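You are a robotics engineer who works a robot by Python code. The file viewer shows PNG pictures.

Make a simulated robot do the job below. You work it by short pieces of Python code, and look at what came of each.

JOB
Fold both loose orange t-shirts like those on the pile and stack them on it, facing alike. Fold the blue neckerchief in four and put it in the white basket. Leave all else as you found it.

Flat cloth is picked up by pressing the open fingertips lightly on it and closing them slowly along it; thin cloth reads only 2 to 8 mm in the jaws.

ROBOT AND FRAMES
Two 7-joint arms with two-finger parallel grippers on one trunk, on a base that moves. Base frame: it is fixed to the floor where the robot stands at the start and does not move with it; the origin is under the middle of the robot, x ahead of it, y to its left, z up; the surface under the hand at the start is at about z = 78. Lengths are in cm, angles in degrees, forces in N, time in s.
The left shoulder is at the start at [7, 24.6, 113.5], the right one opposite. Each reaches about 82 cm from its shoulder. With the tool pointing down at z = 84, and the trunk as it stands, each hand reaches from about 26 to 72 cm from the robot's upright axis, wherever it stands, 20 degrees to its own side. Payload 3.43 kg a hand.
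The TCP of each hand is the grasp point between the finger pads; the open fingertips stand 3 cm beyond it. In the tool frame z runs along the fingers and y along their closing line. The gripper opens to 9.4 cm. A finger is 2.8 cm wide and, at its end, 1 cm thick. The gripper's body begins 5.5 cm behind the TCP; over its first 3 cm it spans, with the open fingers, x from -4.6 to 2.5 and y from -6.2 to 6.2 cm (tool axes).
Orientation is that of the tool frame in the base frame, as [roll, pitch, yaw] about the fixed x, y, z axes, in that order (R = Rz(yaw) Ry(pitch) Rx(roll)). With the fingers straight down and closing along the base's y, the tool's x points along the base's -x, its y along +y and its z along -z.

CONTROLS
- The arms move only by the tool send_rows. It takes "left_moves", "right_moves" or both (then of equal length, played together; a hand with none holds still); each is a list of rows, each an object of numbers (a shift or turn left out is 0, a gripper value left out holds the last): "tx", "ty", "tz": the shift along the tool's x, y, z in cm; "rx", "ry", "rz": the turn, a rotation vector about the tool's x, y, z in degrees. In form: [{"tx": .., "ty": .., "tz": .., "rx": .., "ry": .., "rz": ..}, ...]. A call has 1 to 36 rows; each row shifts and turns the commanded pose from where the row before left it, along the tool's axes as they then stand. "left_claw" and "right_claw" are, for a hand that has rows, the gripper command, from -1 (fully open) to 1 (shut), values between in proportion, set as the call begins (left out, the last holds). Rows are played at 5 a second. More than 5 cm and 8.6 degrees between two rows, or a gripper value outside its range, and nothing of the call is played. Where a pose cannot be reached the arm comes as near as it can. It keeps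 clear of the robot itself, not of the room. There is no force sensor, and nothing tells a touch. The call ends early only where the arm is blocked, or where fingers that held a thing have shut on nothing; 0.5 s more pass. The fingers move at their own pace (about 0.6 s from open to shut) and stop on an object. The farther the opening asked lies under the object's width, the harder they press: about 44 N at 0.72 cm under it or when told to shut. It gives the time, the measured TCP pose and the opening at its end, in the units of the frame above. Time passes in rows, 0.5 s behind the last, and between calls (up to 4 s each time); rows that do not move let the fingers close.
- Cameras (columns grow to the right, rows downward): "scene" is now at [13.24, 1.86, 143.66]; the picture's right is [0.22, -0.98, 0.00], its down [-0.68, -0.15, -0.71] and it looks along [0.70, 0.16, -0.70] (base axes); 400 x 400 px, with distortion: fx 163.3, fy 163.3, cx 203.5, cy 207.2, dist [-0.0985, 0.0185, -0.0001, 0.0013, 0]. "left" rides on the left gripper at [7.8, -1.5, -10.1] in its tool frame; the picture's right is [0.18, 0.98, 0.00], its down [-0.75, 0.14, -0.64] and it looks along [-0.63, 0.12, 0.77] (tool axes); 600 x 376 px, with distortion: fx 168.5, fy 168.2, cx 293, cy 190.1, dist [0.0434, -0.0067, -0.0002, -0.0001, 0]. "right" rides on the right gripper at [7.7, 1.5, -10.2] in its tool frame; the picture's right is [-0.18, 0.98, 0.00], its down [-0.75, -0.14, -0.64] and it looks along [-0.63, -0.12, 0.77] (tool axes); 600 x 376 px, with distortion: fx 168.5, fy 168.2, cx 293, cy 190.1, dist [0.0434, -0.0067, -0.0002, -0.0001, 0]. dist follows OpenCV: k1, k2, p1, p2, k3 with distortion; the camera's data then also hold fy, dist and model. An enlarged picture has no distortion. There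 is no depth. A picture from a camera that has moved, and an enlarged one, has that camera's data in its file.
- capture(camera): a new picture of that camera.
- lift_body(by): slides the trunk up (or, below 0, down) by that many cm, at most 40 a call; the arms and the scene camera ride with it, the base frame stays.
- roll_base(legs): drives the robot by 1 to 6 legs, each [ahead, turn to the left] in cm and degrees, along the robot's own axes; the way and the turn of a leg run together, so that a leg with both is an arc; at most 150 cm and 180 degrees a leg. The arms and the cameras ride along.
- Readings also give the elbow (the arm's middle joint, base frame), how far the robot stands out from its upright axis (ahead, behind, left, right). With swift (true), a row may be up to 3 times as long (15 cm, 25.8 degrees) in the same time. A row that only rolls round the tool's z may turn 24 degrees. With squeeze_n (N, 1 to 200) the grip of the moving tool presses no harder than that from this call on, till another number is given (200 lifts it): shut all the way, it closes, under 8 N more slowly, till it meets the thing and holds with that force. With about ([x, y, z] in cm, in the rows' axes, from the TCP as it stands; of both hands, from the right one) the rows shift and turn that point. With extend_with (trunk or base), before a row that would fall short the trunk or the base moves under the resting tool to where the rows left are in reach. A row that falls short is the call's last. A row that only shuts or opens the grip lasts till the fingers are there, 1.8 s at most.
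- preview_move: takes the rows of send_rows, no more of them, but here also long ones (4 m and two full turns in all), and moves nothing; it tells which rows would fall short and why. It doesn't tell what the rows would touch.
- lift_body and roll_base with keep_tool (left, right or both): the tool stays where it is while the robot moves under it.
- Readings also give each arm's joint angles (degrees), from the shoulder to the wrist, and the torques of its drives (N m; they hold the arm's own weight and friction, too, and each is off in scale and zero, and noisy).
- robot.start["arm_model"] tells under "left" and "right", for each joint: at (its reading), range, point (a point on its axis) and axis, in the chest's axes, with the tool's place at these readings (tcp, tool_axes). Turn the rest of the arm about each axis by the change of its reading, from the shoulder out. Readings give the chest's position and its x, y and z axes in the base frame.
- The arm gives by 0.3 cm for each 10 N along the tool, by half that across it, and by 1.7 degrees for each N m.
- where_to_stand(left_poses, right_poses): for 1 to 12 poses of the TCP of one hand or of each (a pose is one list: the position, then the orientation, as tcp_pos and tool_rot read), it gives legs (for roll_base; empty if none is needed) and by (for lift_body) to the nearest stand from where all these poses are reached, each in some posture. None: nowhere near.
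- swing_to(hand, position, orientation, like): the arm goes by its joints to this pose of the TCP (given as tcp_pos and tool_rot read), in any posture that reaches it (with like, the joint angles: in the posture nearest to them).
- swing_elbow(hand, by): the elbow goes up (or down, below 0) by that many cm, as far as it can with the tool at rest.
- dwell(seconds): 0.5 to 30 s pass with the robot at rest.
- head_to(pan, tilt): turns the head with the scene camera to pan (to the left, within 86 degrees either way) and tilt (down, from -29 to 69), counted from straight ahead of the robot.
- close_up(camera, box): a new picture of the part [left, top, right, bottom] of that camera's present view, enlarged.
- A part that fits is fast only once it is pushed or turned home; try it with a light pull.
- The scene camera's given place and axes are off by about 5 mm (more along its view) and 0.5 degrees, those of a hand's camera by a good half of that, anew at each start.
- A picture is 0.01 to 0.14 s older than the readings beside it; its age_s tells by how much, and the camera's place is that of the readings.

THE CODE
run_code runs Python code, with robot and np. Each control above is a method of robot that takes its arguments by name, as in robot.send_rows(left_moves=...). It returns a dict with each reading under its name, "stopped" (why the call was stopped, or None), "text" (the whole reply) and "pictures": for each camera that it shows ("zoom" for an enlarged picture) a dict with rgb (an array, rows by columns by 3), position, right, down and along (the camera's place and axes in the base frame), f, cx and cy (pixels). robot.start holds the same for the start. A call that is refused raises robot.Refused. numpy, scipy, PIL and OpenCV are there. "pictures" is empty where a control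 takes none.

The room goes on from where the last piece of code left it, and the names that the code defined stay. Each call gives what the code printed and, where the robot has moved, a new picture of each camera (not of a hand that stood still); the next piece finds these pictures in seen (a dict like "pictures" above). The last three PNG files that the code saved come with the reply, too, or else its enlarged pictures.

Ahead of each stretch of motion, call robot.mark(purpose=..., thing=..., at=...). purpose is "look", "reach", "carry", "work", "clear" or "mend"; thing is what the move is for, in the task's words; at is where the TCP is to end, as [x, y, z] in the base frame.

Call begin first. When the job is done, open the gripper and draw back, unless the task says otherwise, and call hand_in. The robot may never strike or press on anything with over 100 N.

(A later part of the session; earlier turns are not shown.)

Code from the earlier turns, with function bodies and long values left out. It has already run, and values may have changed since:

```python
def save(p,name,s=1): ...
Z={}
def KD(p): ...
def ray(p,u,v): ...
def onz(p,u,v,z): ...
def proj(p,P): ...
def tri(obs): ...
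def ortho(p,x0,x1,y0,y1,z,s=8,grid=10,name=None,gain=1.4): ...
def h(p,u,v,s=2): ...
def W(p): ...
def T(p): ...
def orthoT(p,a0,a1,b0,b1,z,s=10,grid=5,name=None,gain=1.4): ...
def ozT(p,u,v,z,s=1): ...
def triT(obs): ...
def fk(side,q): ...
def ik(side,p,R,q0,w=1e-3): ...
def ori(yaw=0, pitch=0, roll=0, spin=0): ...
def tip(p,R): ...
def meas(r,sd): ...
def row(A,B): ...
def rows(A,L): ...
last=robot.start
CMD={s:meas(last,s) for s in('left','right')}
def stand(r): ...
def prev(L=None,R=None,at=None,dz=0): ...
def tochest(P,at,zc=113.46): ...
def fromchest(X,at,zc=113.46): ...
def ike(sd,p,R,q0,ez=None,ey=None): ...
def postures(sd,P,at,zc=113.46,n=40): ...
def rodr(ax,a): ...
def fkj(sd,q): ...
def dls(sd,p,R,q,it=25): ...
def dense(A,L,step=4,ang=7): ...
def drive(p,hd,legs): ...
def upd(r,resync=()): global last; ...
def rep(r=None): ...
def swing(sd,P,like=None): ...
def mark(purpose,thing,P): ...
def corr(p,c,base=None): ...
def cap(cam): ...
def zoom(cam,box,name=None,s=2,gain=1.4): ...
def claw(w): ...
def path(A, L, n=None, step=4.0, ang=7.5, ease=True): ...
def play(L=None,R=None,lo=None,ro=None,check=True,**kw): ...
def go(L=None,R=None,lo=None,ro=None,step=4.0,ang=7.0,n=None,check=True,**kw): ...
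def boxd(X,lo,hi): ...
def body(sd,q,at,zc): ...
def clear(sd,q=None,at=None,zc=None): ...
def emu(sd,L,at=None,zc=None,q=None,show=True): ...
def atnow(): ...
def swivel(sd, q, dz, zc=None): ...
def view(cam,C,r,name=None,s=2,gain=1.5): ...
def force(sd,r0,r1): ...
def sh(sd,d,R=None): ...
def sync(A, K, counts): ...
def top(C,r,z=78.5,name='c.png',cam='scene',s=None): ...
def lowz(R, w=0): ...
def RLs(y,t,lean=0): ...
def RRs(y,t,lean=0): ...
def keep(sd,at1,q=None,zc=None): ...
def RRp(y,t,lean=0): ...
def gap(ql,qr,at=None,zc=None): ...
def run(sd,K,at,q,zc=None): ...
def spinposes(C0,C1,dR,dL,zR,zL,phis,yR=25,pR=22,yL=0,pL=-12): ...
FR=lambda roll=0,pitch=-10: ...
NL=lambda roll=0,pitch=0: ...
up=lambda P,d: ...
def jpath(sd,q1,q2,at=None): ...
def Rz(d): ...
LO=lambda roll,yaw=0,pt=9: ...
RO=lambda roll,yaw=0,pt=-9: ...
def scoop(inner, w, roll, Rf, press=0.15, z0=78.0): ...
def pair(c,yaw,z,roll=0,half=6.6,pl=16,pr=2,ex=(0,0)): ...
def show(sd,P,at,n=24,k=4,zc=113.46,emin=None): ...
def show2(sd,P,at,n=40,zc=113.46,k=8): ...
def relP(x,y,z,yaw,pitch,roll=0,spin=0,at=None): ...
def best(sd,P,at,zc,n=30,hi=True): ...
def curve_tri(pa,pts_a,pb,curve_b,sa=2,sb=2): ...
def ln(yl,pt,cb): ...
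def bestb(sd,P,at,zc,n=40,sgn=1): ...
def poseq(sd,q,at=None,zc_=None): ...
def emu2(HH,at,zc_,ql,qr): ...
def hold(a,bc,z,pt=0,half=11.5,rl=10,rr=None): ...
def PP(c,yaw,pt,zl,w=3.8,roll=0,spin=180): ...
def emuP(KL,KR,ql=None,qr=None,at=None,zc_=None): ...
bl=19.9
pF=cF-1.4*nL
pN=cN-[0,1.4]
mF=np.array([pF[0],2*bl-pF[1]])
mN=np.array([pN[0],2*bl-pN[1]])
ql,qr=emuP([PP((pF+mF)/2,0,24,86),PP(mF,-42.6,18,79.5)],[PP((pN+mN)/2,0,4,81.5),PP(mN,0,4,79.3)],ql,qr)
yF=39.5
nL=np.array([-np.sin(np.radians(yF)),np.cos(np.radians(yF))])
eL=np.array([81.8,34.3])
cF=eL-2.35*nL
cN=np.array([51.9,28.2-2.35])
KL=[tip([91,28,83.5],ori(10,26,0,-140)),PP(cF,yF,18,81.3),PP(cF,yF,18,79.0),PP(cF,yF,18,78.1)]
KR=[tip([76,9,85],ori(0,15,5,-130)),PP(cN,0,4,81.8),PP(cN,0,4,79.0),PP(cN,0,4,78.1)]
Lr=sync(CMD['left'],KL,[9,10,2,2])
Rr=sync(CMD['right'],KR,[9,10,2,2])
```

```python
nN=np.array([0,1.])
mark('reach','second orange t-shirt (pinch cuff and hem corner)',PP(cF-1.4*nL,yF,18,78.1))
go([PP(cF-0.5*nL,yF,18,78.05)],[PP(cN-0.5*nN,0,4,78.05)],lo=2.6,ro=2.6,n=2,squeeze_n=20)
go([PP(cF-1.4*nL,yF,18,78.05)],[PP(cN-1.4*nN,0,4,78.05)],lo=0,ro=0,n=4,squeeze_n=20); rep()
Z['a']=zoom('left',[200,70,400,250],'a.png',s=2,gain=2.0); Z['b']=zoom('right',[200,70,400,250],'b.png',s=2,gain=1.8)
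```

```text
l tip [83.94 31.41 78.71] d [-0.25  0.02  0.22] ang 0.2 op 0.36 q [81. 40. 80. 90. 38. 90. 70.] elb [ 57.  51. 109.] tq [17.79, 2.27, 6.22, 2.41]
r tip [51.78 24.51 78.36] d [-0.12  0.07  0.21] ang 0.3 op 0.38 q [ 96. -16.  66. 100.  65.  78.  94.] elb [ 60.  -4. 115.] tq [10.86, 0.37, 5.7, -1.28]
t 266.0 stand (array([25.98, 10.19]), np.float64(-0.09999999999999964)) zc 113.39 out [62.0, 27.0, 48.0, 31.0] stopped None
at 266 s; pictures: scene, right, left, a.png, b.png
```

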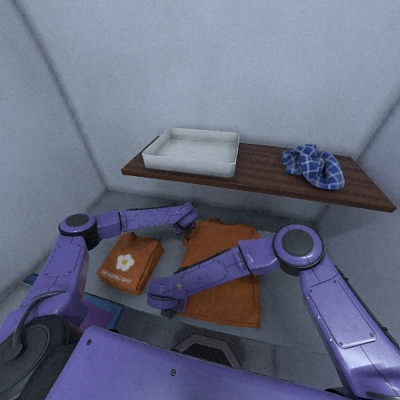

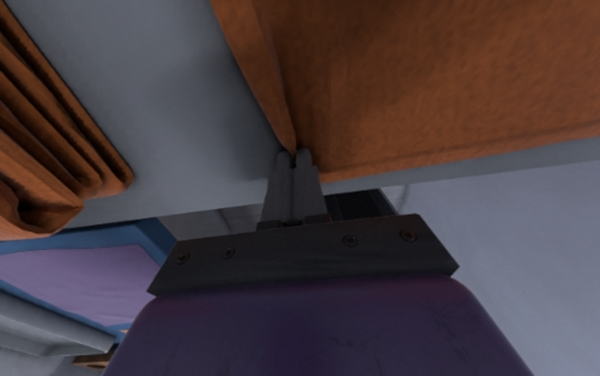

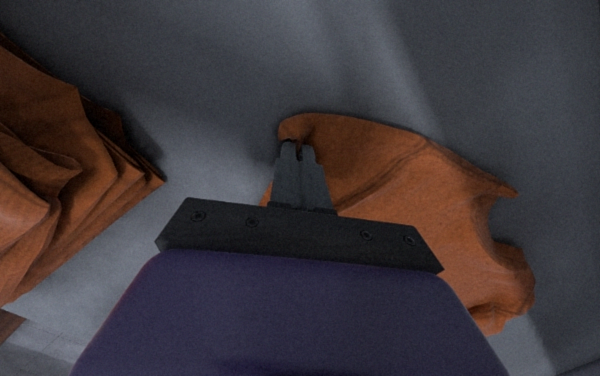

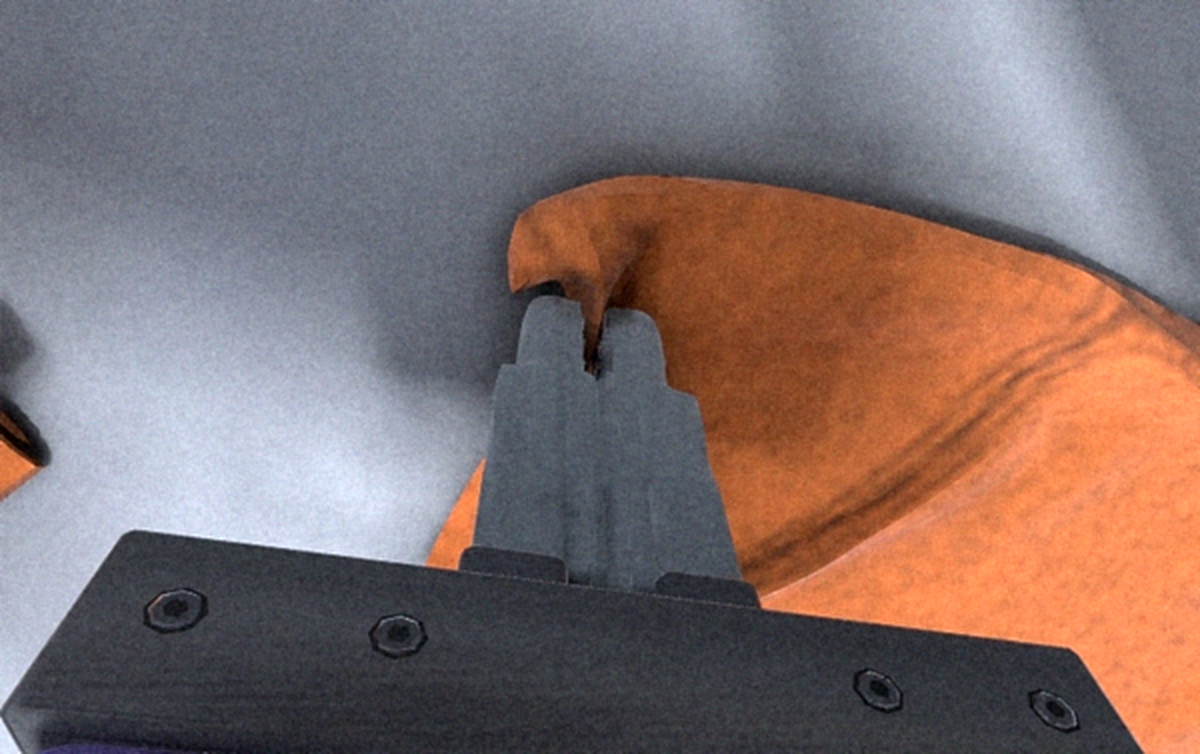

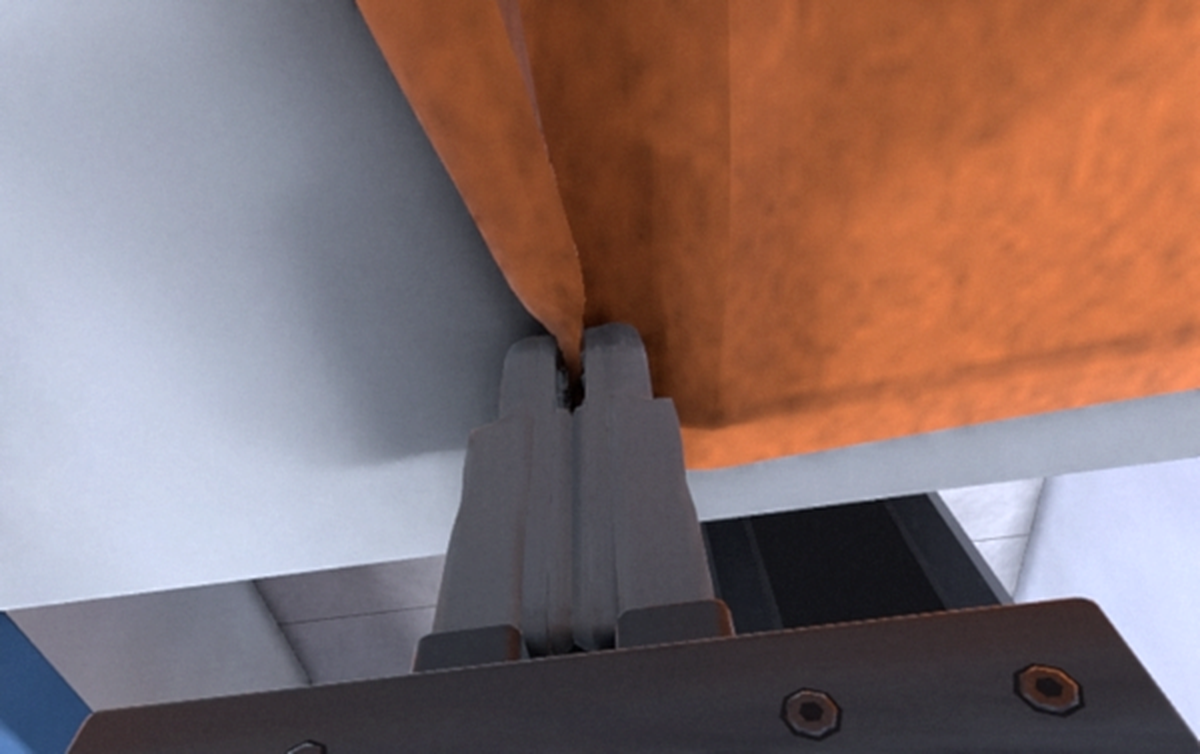

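```python
def arc(p,bl,hgt,y0,y1,pt0,ptm,short,zend,da=0,n=12,z0=78.2):
    out=[]; b1=2*bl-p[1]+short*np.sign(p[1]-bl); c=(p[1]+b1)/2; r=(p[1]-b1)/2
    for k in range(1,n+1):
        t=k/n; th=np.pi*t
        yy=(y0+y1)/2+(y0-y1)/2*(0.5*np.cos(th)+0.5*(1-2*t))
        out.append(PP((p[0]+da*t,c+r*np.cos(th)),yy,pt0+(ptm-pt0)*np.sin(th),z0+(zend-z0)*t+hgt*np.sin(th),w=0.4))
    return out
pF=cF-1.4*nL; pN=cN-1.4*nN; bl=19.9
Lr=arc(pF,bl,7.2,yF,-yF,18,26,0.6,79.6,n=13); Rr=arc(pN,bl,2.6,0,0,4,4,0.6,79.4,da=0.3,n=13)
emuP(Lr[3::3],Rr[3::3])
mark('work','second orange t-shirt (fold left side)',Lr[-1])
play(Lr,Rr); rep()
top([74,11],29,78.5,'c.png')
Z['a']=zoom('left',[130,20,470,250],'a.png',s=2,gain=2.0); Z['b']=zoom('right',[130,20,470,250],'b.png',s=2,gain=1.8)
```

```text
[84. 27. 85.] [ 89.  39.  78. 100.  35.  89.  60.] | [52. 23. 81.] [ 99. -11.  68. 106.  66.  79.  94.] gap 11.1 shelf 5.0 10.9 wall 15.5 [0.0, 0.0]
[84. 19. 87.] [ 89.  34.  80. 100.  40.  82.  46.] | [52. 20. 82.] [101.  -6.  68. 113.  65.  79.  95.] gap 10.8 shelf 3.9 10.4 wall 15.5 [0.0, 0.0]
[84. 12. 85.] [86. 25. 81. 91. 49. 74. 26.] | [52. 17. 81.] [101.  -2.  66. 118.  63.  77.  97.] gap 10.8 shelf 5.2 10.1 wall 15.5 [0.0, 0.0]
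[84.  9. 80.] [82. 17. 80. 78. 58. 71.  6.] | [52. 16. 79.] [100.  -0.  64. 119.  61.  76.  98.] gap 10.6 shelf 7.2 9.9 wall 15.5 [0.0, 0.0]
l tip [83.96  8.93 80.16] d [-0.23 -0.06  0.12] ang 0.2 op 0.36 q [82. 18. 80. 79. 58. 70.  6.] elb [ 61.  41. 109.] tq [20.73, 0.46, 7.83, 1.7]
r tip [52.07 16.03 79.63] d [-0.13  0.09  0.13] ang 0.3 op 0.42 q [100.  -1.  64. 118.  61.  76.  98.] elb [ 62. -12. 117.] tq [11.69, 0.91, 6.68, -0.81]
t 269.5 stand (array([25.98, 10.19]), np.float64(-0.09999999999999964)) zc 113.57 out [64.0, 27.0, 38.0, 31.0] stopped None
at 270 s; pictures: scene, right, left, c.png, a.png, b.png
```

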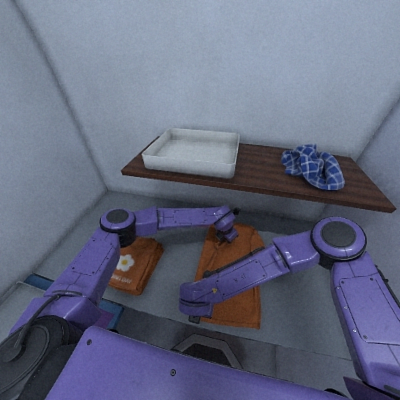

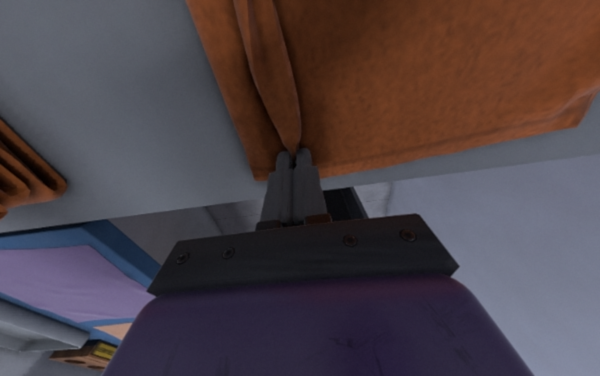

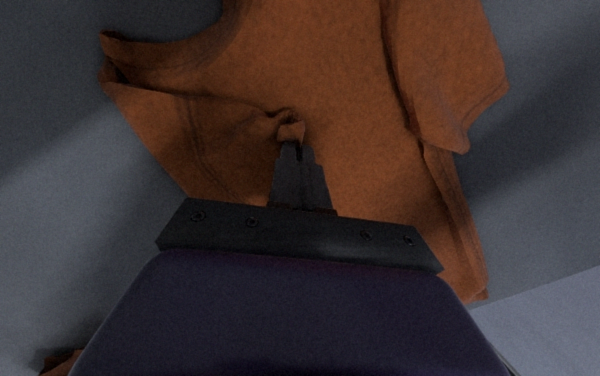

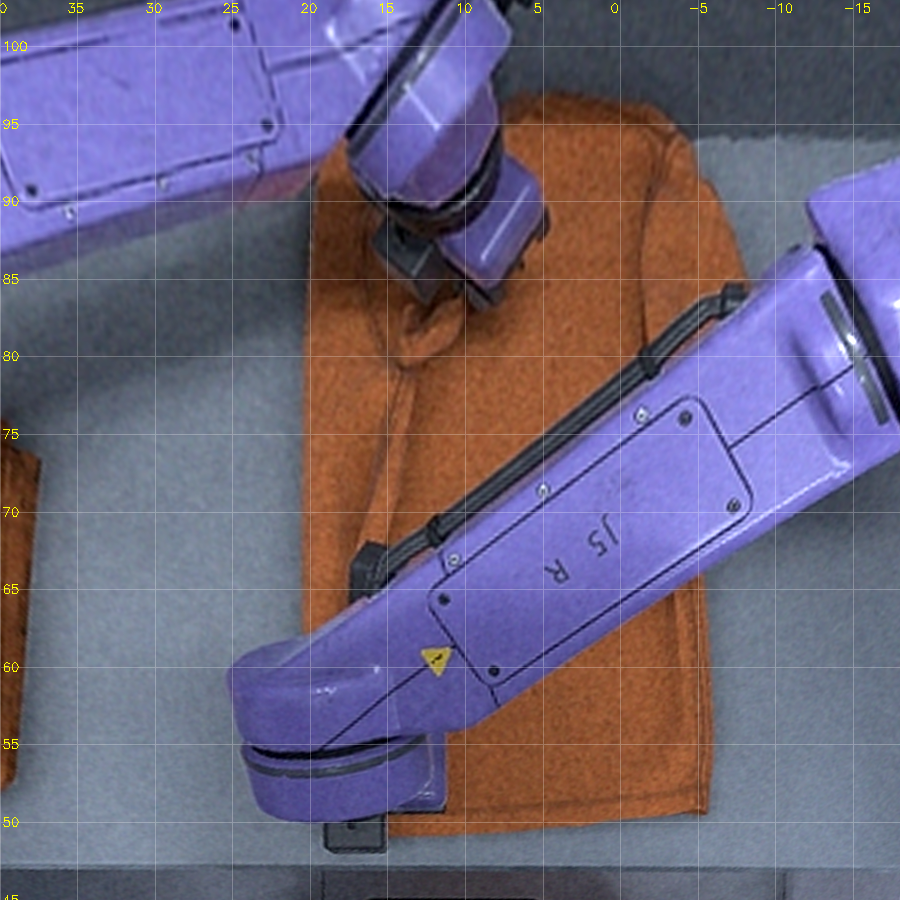

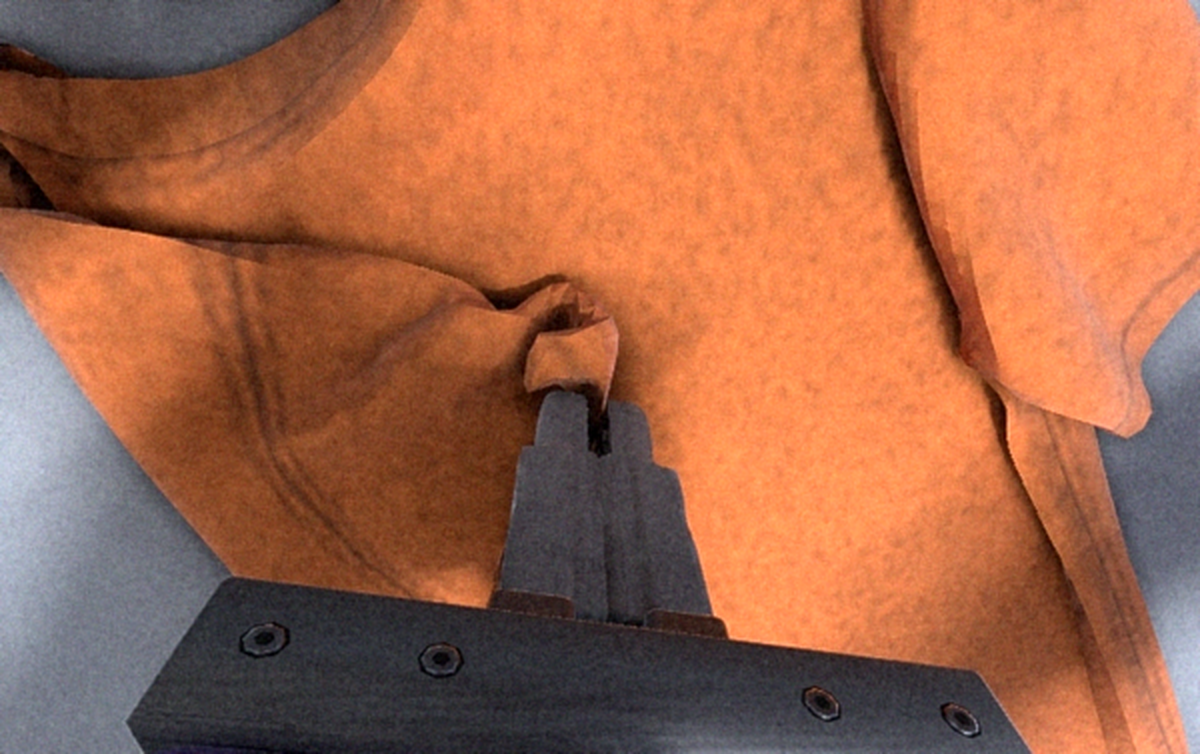

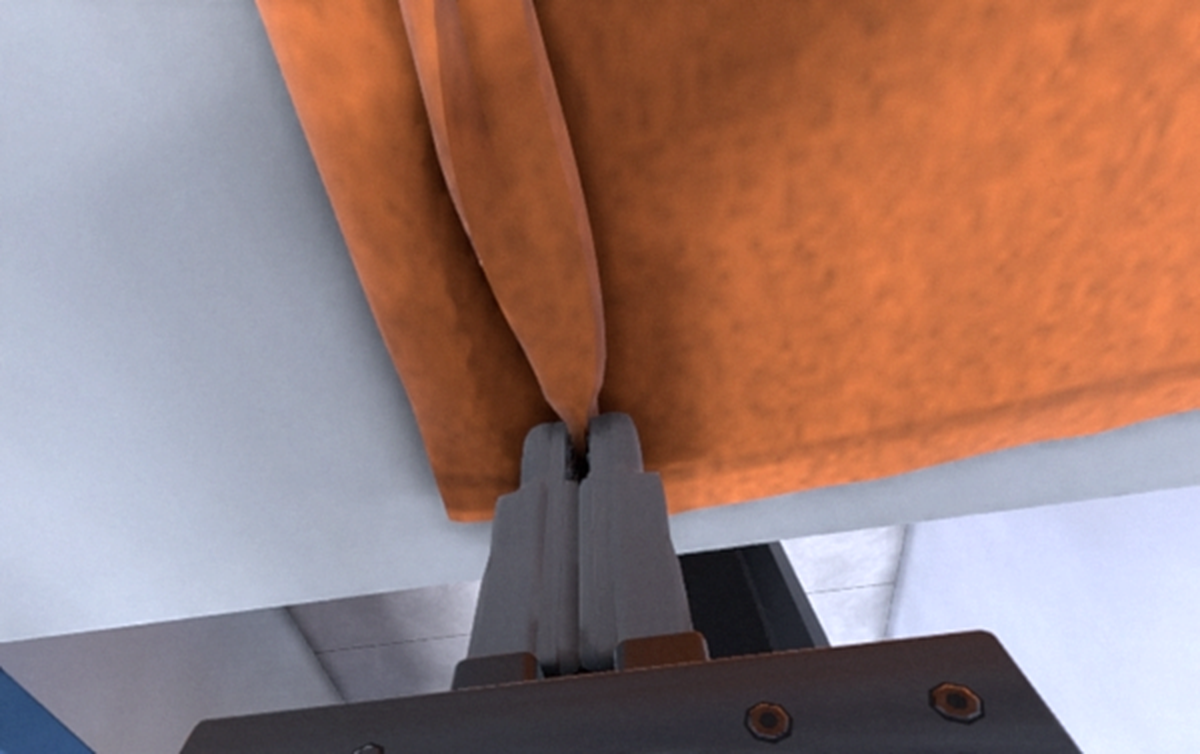

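```python
eF=np.array(Lr[-1][0]+3*Lr[-1][1][:,2])[:2]; eN=np.array(Rr[-1][0]+3*Rr[-1][1][:,2])[:2]
dF=np.array([-np.sin(np.radians(yF)),-np.cos(np.radians(yF))]); dN=np.array([0,-1.])
KL=[PP(eF+0.8*dF,-yF,18,79.4,3),PP(eF+6.3*dF,-yF,18,79.3,3),PP(eF+7*dF,-yF+8,14,83,3),PP((70,18),-5,8,87,3)]
KR=[PP(eN+0.8*dN,0,4,79.3,3),PP(eN+6.3*dN,0,4,79.25,3),PP(eN+9*dN+[0.5,0],0,4,83,3),PP((66,-8),0,8,86,3)]
emuP(KL,KR)
```

```text
[84.  8. 80.] [82. 17. 80. 79. 57. 70.  7.] | [52. 15. 79.] [100.   1.  63. 120.  60.  76.  98.] gap 10.5 shelf 7.4 9.8 wall 15.5 [0.0, 0.0]
[80.  4. 80.] [82. 12. 79. 82. 53. 72. 15.] | [52. 10. 79.] [102.  10.  59. 129.  57.  73.  99.] gap 9.1 shelf 8.5 10.1 wall 12.8 [0.0, 0.0]
[80.  4. 83.] [86.  9. 80. 80. 55. 81. 20.] | [53.  7. 83.] [108.  18.  61. 136.  61.  74.  95.] gap 9.1 shelf 5.5 11.8 wall 8.9 [0.0, 0.0]
[70. 18. 87.] [ 93.  38.  79. 117.  52.  94.  47.] | [66. -8. 86.] [124.  50.  44. 132.  66.  71.  56.] gap 12.0 shelf 7.1 11.1 wall -5.3 [0.0, 0.0]
at 270 s; pictures: none, as the robot has not moved
```

```python
mark('clear','second orange t-shirt (left side)',KL[2])
Lr=sync(CMD['left'],KL[:3],[2,3,2]); Rr=sync(CMD['right'],KR[:3],[2,3,2])
play(Lr,Rr,lo=3,ro=3); rep()
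top([74,11],29,78.5,'c.png')
Z['a']=zoom('left',[80,0,520,250],'a.png',s=2,gain=2.0); Z['b']=zoom('right',[130,20,590,250],'b.png',s=2,gain=1.8)
```

```text
l tip [79.52  3.57 83.5 ] d [-0.21 -0.03  0.16] ang 0.1 op 2.96 q [87. 10. 80. 81. 56. 81. 20.] elb [ 62.  36. 111.] tq [19.28, 0.16, 7.29, 1.04]
r tip [52.59  7.02 83.16] d [-0.11  0.07  0.06] ang 0.1 op 3.0 q [109.  18.  61. 135.  62.  74.  95.] elb [ 60. -21. 121.] tq [10.81, 0.57, 5.4, -1.01]
t 271.6 stand (array([25.98, 10.19]), np.float64(-0.09999999999999964)) zc 113.58 out [60.0, 27.0, 33.0, 38.0] stopped None
at 272 s; pictures: scene, right, left, c.png, a.png, b.png
```

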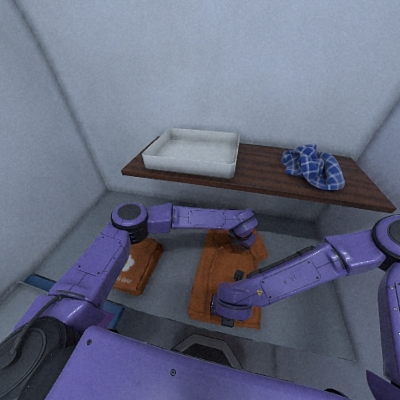

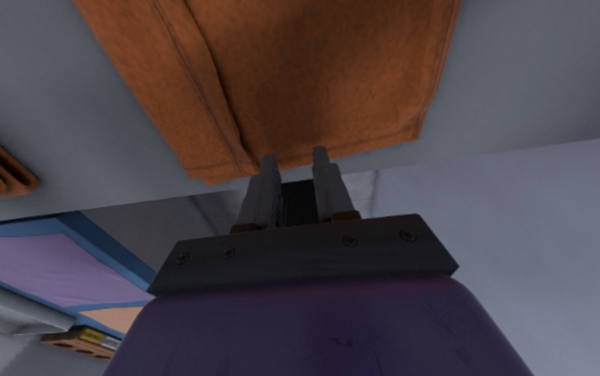

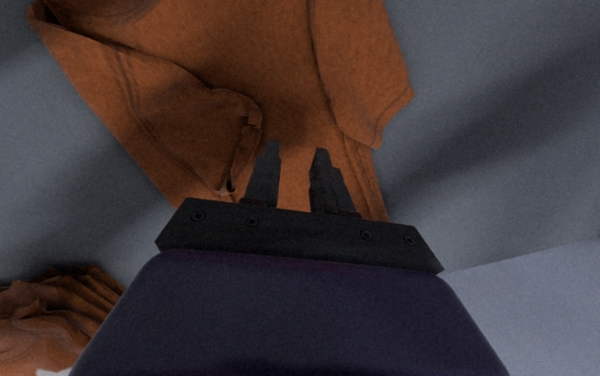

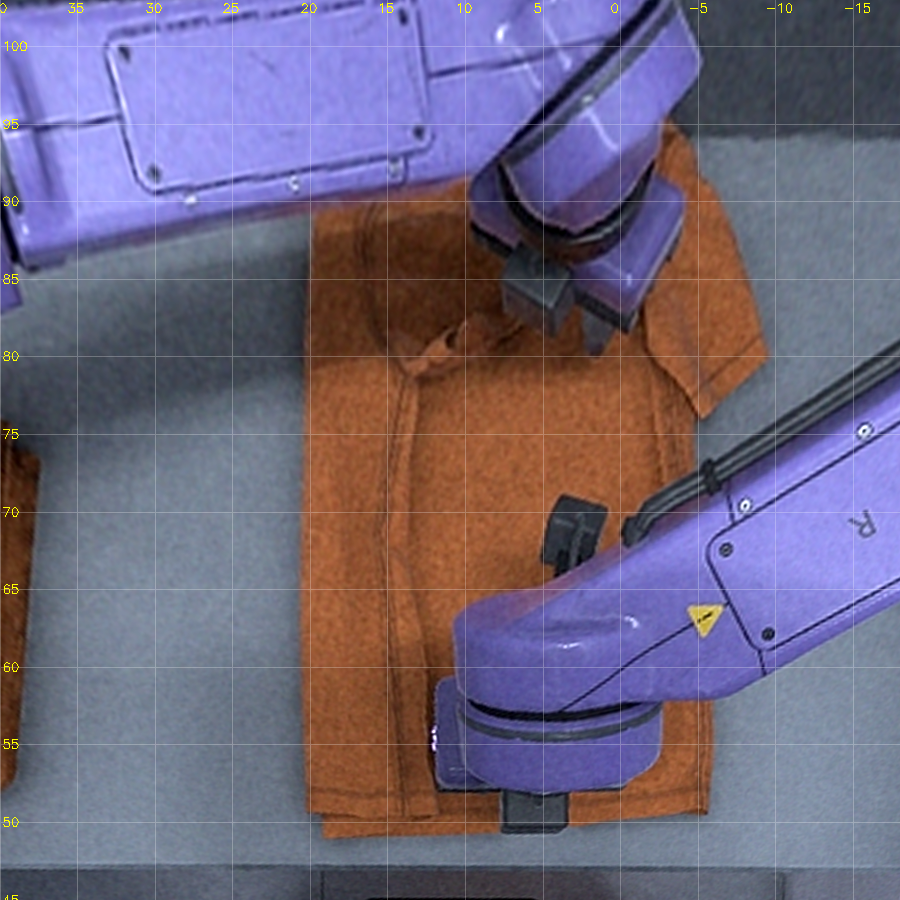

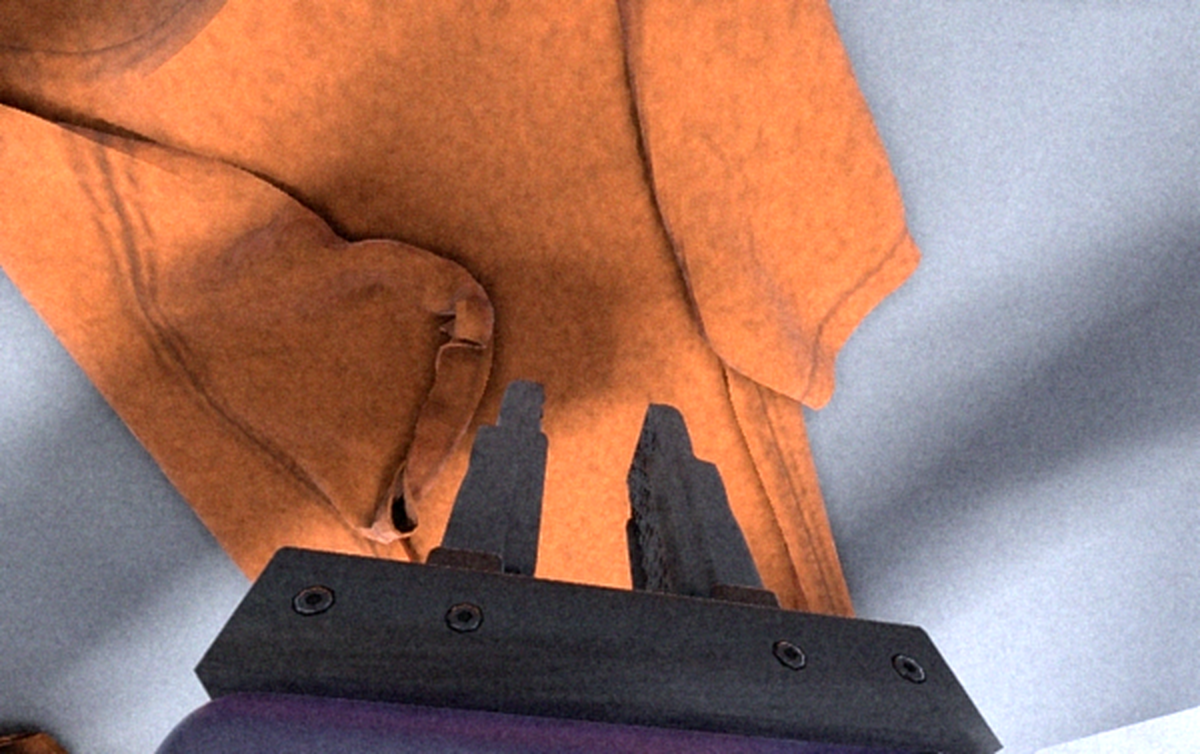

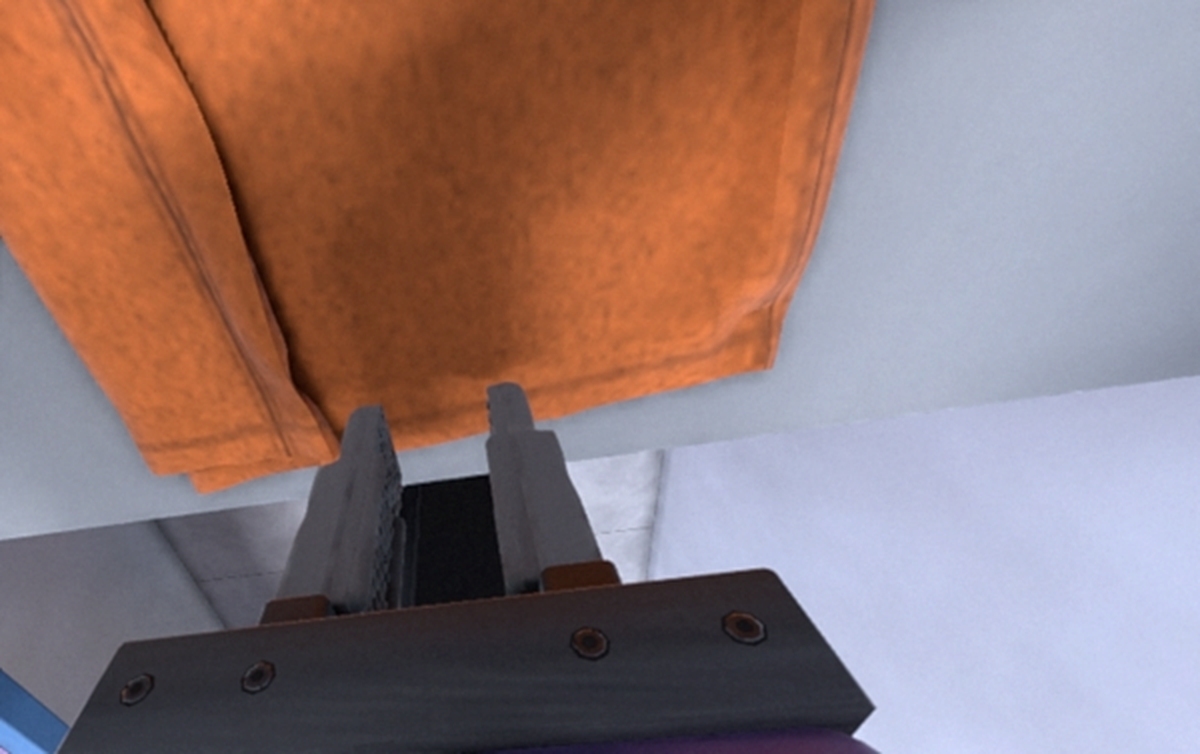

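```python
top([85,-4],10,78.6,'a.png')
pr=cap('right'); orthoT(pr,46,62,-10,6,78.35,50,2,'b.png',1.8)
yF=15.; nR=np.array([np.sin(np.radians(yF)),-np.cos(np.radians(yF))]); eR=np.array([84.5,-8.55]); cF=eR-2.2*nR; cN=np.array([53.2,-6.0+2.15])
KL=[PP((73,19),-10,10,86,3),PP((61,17),0,6,87,3),PP(cN,0,4,82,3.4),PP(cN,0,4,78.1,3.4)]
KR=[PP((59,6),0,4,85,3),PP((74,0),8,8,84,3),PP(cF,yF,14,81.5),PP(cF,yF,14,78.3)]
emuP(KL,KR);
```

```text
[73. 19. 86.] [ 92.  39.  78. 113.  52.  90.  40.] | [59.  6. 85.] [112.  24.  61. 129.  69.  74.  80.] gap 4.0 shelf 5.8 13.3 wall 6.2 [0.0, 0.0]
[61. 17. 87.] [ 92.  38.  80. 131.  49.  99.  64.] | [74.  0. 84.] [111.  31.  54. 109.  74.  68.  47.] gap 8.7 shelf 13.9 6.1 wall 2.8 [0.0, 0.0]
[53. -4. 82.] [ 81.  -8.  80. 102.  44. 102.  80.] | [84. -6. 82.] [105.  34.  53.  93.  76.  59.  26.] gap 10.8 shelf 11.7 4.0 wall 1.0 [0.0, 0.0]
[53. -4. 78.] [77. -8. 76. 99. 42. 98. 81.] | [84. -6. 79.] [101.  33.  52.  90.  75.  56.  28.] gap 12.5 shelf 13.0 5.8 wall 1.6 [0.0, 0.0]
at 272 s; pictures: a.png, b.png
```

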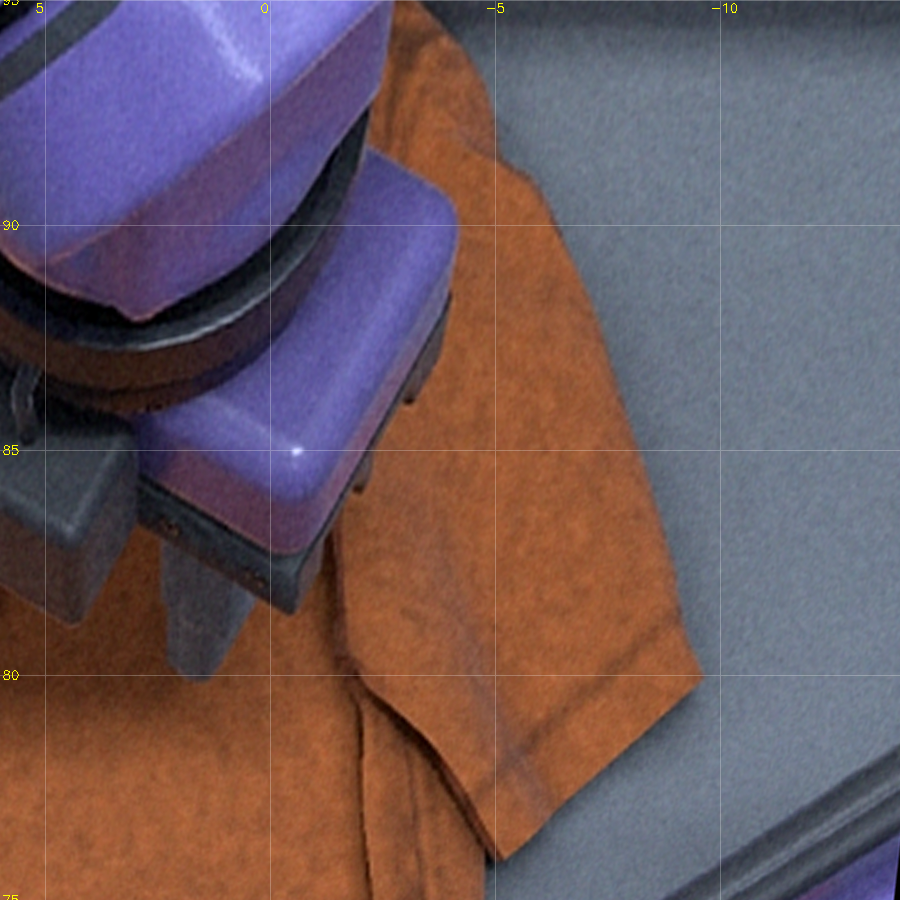

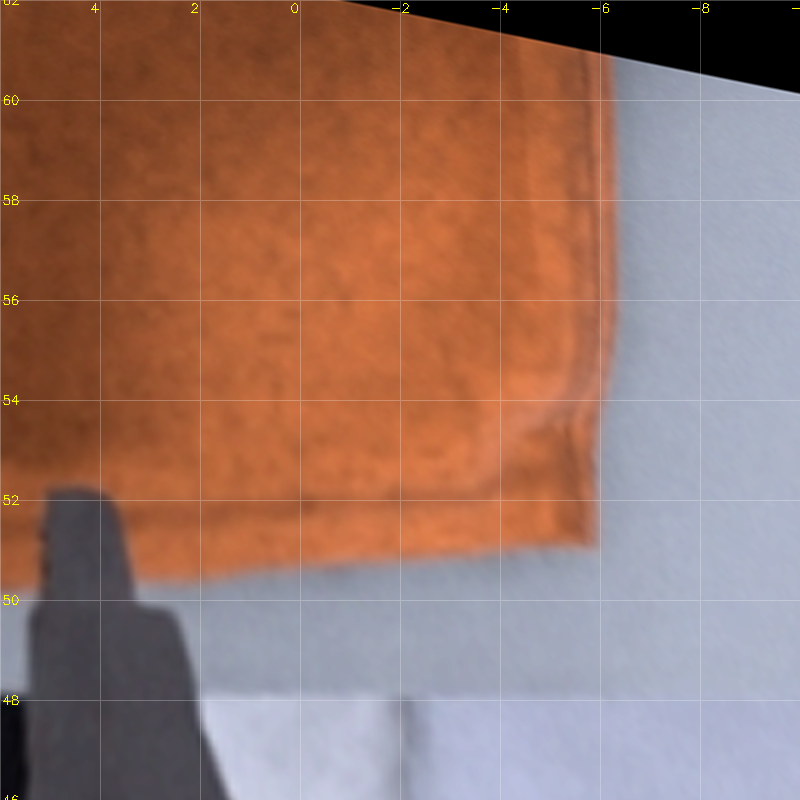

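```python
yF=14.; nR=np.array([np.sin(np.radians(yF)),-np.cos(np.radians(yF))]); eR=np.array([84.5,-8.35]); cF=eR-2.2*nR; cN=np.array([53.2,-5.85+2.1])
for pt in [2,-4]:
    KL=[PP((75,22),-10,10,85,3),PP((61,18),0,6,87,3),PP(cN,0,4,82,3.4),PP(cN,0,4,78.1,3.4)]
    KR=[PP((57,6),0,0,84,3),PP((74,1),8,pt-2,83,3),PP(cF,yF,pt,81.3),PP(cF,yF,pt,78.3)]
    ql,qr=emuP(KL,KR)
    pF=cF-1.4*nR
    emuP([PP((53.2,0),0,4,80.5),PP((53.2,2),0,4,79.3)],[PP((84,1),0,pt+8,84),PP((84,7.5),-yF,pt+4,79.7)],ql,qr)
    print()
```

```text
[75. 22. 85.] [ 92.  42.  77. 110.  53.  88.  35.] | [57.  6. 84.] [110.  24.  60. 129.  71.  73.  80.] gap 7.9 shelf 5.2 12.7 wall 6.3 [0.0, 0.0]
[61. 18. 87.] [ 92.  40.  79. 132.  49.  99.  63.] | [74.  1. 83.] [107.  26.  56. 100.  82.  74.  38.] gap 9.4 shelf 13.9 4.7 wall 4.8 [0.0, 0.0]
[53. -4. 82.] [ 81.  -7.  80. 102.  44. 102.  80.] | [84. -6. 81.] [102.  27.  55.  79.  86.  73.  11.] gap 9.5 shelf 11.7 2.1 wall 4.4 [0.0, 0.0]
[53. -4. 78.] [ 77.  -8.  76. 100.  42.  98.  81.] | [84. -6. 78.] [98. 26. 55. 77. 86. 70. 11.] gap 11.2 shelf 13.0 3.9 wall 4.9 [0.0, 0.0]
[53.  0. 81.] [ 81.  -0.  77. 110.  42. 100.  82.] | [84.  1. 84.] [105.  21.  57.  84.  80.  70.  40.] gap 12.5 shelf 11.4 1.3 wall 7.5 [0.0, 0.0]
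[53.  2. 79.] [ 80.   3.  76. 113.  41.  98.  83.] | [84.  8. 80.] [96.  7. 58. 68. 82. 74. 51.] gap 10.6 shelf 11.6 3.4 wall 14.6 [0.0, 0.0]

[75. 22. 85.] [ 92.  42.  77. 110.  53.  88.  35.] | [57.  6. 84.] [110.  24.  60. 129.  71.  73.  80.] gap 7.9 shelf 5.2 12.7 wall 6.3 [0.0, 0.0]
[61. 18. 87.] [ 92.  40.  79. 132.  49.  99.  63.] | [74.  1. 83.] [106.  24.  57.  94.  87.  79.  30.] gap 9.6 shelf 13.9 3.5 wall 5.9 [0.0, 0.0]
[53. -4. 82.] [ 81.  -7.  80. 102.  44. 102.  80.] | [84. -6. 81.] [100.  23.  55.  71.  89.  81.   3.] gap 8.6 shelf 11.7 1.5 wall 6.4 [0.0, 0.0]
[53. -4. 78.] [ 77.  -8.  76. 100.  42.  98.  81.] | [84. -6. 78.] [96. 22. 55. 69. 89. 78.  3.] gap 10.2 shelf 13.0 3.3 wall 6.9 [0.0, 0.0]
[53.  0. 81.] [ 81.  -0.  77. 110.  42. 100.  82.] | [84.  1. 84.] [103.  19.  58.  77.  85.  75.  31.] gap 11.9 shelf 11.4 0.3 wall 8.6 [0.0, 0.0]
[53.  2. 79.] [ 80.   3.  76. 113.  41.  98.  83.] | [84.  8. 80.] [94.  5. 59. 61. 88. 78. 42.] gap 9.8 shelf 11.6 3.1 wall 15.5 [0.0, 0.0]
at 272 s; pictures: none, as the robot has not moved
```

```python
qr0=np.array(last['right_joint angles'])
for dz,pt in [(-6,0),(-11,0),(-15,0)]:
    q2=swivel('right',qr0,dz); q2=q2[0] if isinstance(q2,tuple) else q2
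    print(dz,np.round(q2),clear('right',q2))
    KL=[PP((75,24),-10,10,85,3),PP((61,20),0,6,87,3),PP(cN,0,4,82,3.4),PP(cN,0,4,78.1,3.4)]
    KR=[PP((57,7),0,-2,84,3),PP((76,3),8,pt-2,83,3),PP(cF,yF,pt,81.3),PP(cF,yF,pt,78.3)]
    ql,qr=emuP(KL,KR,qr=q2)
    emuP([PP((53.2,0),0,4,80.5),PP((53.2,2),0,4,79.3)],[PP((84,1),0,pt+10,84),PP((84,7.5),-yF,pt+8,79.7)],ql,qr)
    print()
```

```text
-6 [ 96.  23.  69. 135.  51.  89.  87.] {'shelf': 10.9, 'wall': 6.6, 'table': 12.8}
[75. 24. 85.] [ 92.  46.  77. 112.  53.  87.  33.] | [57.  7. 84.] [ 96.  27.  71. 126.  61.  87.  73.] gap 8.6 shelf 5.2 11.6 wall 4.9 [0.0, 0.0]
[61. 20. 87.] [ 93.  45.  78. 134.  49.  98.  61.] | [76.  3. 83.] [96. 25. 69. 91. 72. 86. 31.] gap 10.2 shelf 13.9 4.0 wall 5.8 [0.0, 0.0]
[53. -4. 82.] [ 81.  -7.  80. 102.  44. 102.  80.] | [84. -6. 81.] [94. 29. 66. 77. 75. 83.  7.] gap 9.1 shelf 11.7 3.0 wall 3.6 [0.0, 0.0]
[53. -4. 78.] [ 77.  -8.  76. 100.  41.  98.  81.] | [84. -6. 78.] [91. 28. 66. 74. 75. 80.  8.] gap 10.6 shelf 13.0 5.0 wall 4.2 [0.0, 0.0]
[53.  0. 81.] [ 80.  -0.  77. 110.  42. 100.  82.] | [84.  1. 84.] [96. 25. 69. 84. 66. 79. 37.] gap 12.2 shelf 11.4 2.2 wall 5.8 [0.0, 0.0]
[53.  2. 79.] [ 80.   3.  76. 113.  41.  98.  83.] | [84.  8. 80.] [90. 11. 70. 70. 65. 81. 52.] gap 10.5 shelf 11.6 4.8 wall 12.8 [0.0, 0.0]

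-11 [ 85.  26.  76. 135.  40. 101.  80.] {'shelf': 12.1, 'wall': 5.2, 'table': 12.8}
[75. 24. 85.] [ 92.  46.  77. 112.  53.  87.  33.] | [57.  7. 84.] [ 85.  29.  80. 126.  51.  99.  67.] gap 8.6 shelf 5.2 12.5 wall 3.8 [0.0, 0.0]
[61. 20. 87.] [ 93.  45.  78. 134.  49.  98.  61.] | [76.  3. 83.] [88. 27. 79. 91. 61. 95. 28.] gap 10.2 shelf 13.9 4.8 wall 4.9 [0.0, 0.0]
[53. -4. 82.] [ 81.  -7.  80. 102.  44. 102.  80.] | [84. -6. 81.] [87. 31. 77. 77. 64. 90.  5.] gap 8.9 shelf 11.7 4.0 wall 2.9 [0.0, 0.0]
[53. -4. 78.] [ 77.  -8.  76. 100.  41.  98.  81.] | [84. -6. 78.] [84. 30. 77. 74. 64. 87.  5.] gap 10.2 shelf 13.0 6.2 wall 3.4 [0.0, 0.0]
[53.  0. 81.] [ 80.  -0.  77. 110.  42. 100.  82.] | [84.  1. 84.] [88. 27. 80. 84. 55. 88. 34.] gap 11.9 shelf 11.4 3.0 wall 4.9 [0.0, 0.0]
[53.  2. 79.] [ 80.   3.  76. 113.  41.  98.  83.] | [84.  8. 80.] [83. 13. 80. 70. 53. 89. 48.] gap 9.7 shelf 11.6 6.1 wall 12.0 [0.0, 0.0]

-15 [ 76.  28.  82. 135.  32. 110.  73.] {'shelf': 14.3, 'wall': 4.5, 'table': 12.8}
[75. 24. 85.] [ 92.  46.  77. 112.  53.  87.  33.] | [57.  7. 84.] [ 76.  30.  87. 126.  42. 108.  62.] gap 8.6 shelf 5.2 14.4 wall 3.5 [0.0, 0.0]
[61. 20. 87.] [ 93.  45.  78. 134.  49.  98.  61.] | [76.  3. 83.] [ 81.  28.  87.  91.  52. 102.  24.] gap 10.2 shelf 13.9 4.9 wall 4.6 [0.0, 0.0]
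[53. -4. 82.] [ 81.  -7.  80. 102.  44. 102.  80.] | [84. -6. 81.] [81. 32. 86. 77. 56. 96.  2.] gap 8.6 shelf 11.7 4.9 wall 2.6 [0.0, 0.0]
[53. -4. 78.] [ 77.  -8.  76. 100.  41.  98.  81.] | [84. -6. 78.] [78. 31. 86. 74. 55. 93.  3.] gap 9.8 shelf 13.0 7.2 wall 3.1 [0.0, 0.0]
[53.  0. 81.] [ 80.  -0.  77. 110.  42. 100.  82.] | [84.  1. 84.] [82. 28. 89. 84. 46. 94. 30.] gap 11.5 shelf 11.4 3.7 wall 4.7 [0.0, 0.0]
[53.  2. 79.] [ 80.   3.  76. 113.  41.  98.  83.] | [84.  8. 80.] [77. 13. 89. 70. 43. 95. 45.] gap 8.8 shelf 11.6 7.0 wall 11.8 [0.0, 0.0]
at 272 s; pictures: none, as the robot has not moved
```

```python
ptF=0
KL=[PP((75,23),-10,10,85,3),PP((61,19),0,6,86,3),PP(cN,0,4,81.5,3.4),PP(cN,0,4,79.0,3.4),PP(cN,0,4,78.1,3.4)]
KR=[PP((57,7),0,-2,84,3),PP((76,3),8,-2,82.5,3),PP(cF,yF,ptF,81.0),PP(cF,yF,ptF,79.3),PP(cF,yF,ptF,78.4)]
mark('reach','second orange t-shirt (right sleeve and hem corner)',KR[-1])
r=robot.swing_elbow(hand='right',by=-8); upd(r); print(last['right_joint angles'])
ql,qr=emuP(KL,KR)
Lr=sync(CMD['left'],KL,[6,6,7,2,2]); Rr=sync(CMD['right'],KR,[6,6,7,2,2])
play(Lr,Rr,lo=3.4,ro=3.8); rep(); print(clear('right'))
Z['a']=zoom('left',[200,70,400,250],'a.png',s=2,gain=1.8); Z['b']=zoom('right',[200,70,400,250],'b.png',s=2,gain=2.0)
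top([74,11],29,78.5,'c.png')
```

```text
[91.2, 24.8, 72.5, 135.3, 46.3, 94.5, 83.9]
[75. 23. 85.] [ 92.  44.  77. 111.  53.  88.  34.] | [57.  7. 84.] [ 91.  28.  75. 126.  57.  93.  70.] gap 7.7 shelf 5.2 11.8 wall 4.3 [0.0, 0.0]
[61. 19. 86.] [ 91.  42.  78. 133.  47.  98.  62.] | [76.  3. 83.] [92. 26. 73. 91. 67. 90. 30.] gap 9.2 shelf 14.7 4.7 wall 5.4 [0.0, 0.0]
[53. -4. 82.] [ 81.  -7.  79. 102.  43. 102.  80.] | [84. -6. 81.] [91. 30. 71. 76. 70. 86.  6.] gap 9.2 shelf 11.9 3.7 wall 3.3 [0.0, 0.0]
[53. -4. 79.] [ 78.  -8.  77. 101.  42.  99.  81.] | [84. -6. 79.] [89. 30. 71. 75. 70. 84.  6.] gap 10.1 shelf 12.7 5.0 wall 3.6 [0.0, 0.0]
[53. -4. 78.] [ 77.  -8.  76. 100.  41.  98.  81.] | [84. -6. 78.] [88. 29. 71. 75. 70. 83.  7.] gap 10.4 shelf 13.1 5.5 wall 3.7 [0.0, 0.0]
l tip [52.96 -3.84 78.34] d [-0.26 -0.09  0.14] ang 0.5 op 3.36 q [ 78.  -8.  76. 100.  42.  99.  82.] elb [ 60.  28. 107.] tq [12.19, -1.35, 5.96, 2.47]
r tip [83.82 -6.23 78.62] d [-0.15 -0.01  0.22] ang 0.3 op 3.82 q [89. 29. 70. 75. 70. 83.  7.] elb [ 59. -26. 112.] tq [18.42, -0.26, 6.88, -1.21]
t 277.8 stand (array([25.98, 10.19]), np.float64(-0.09999999999999964)) zc 113.17 out [68.0, 27.0, 31.0, 44.0] stopped None
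{'shelf': 5.3, 'wall': 3.8, 'table': 8.3}
at 278 s; pictures: scene, right, left, a.png, b.png, c.png
```

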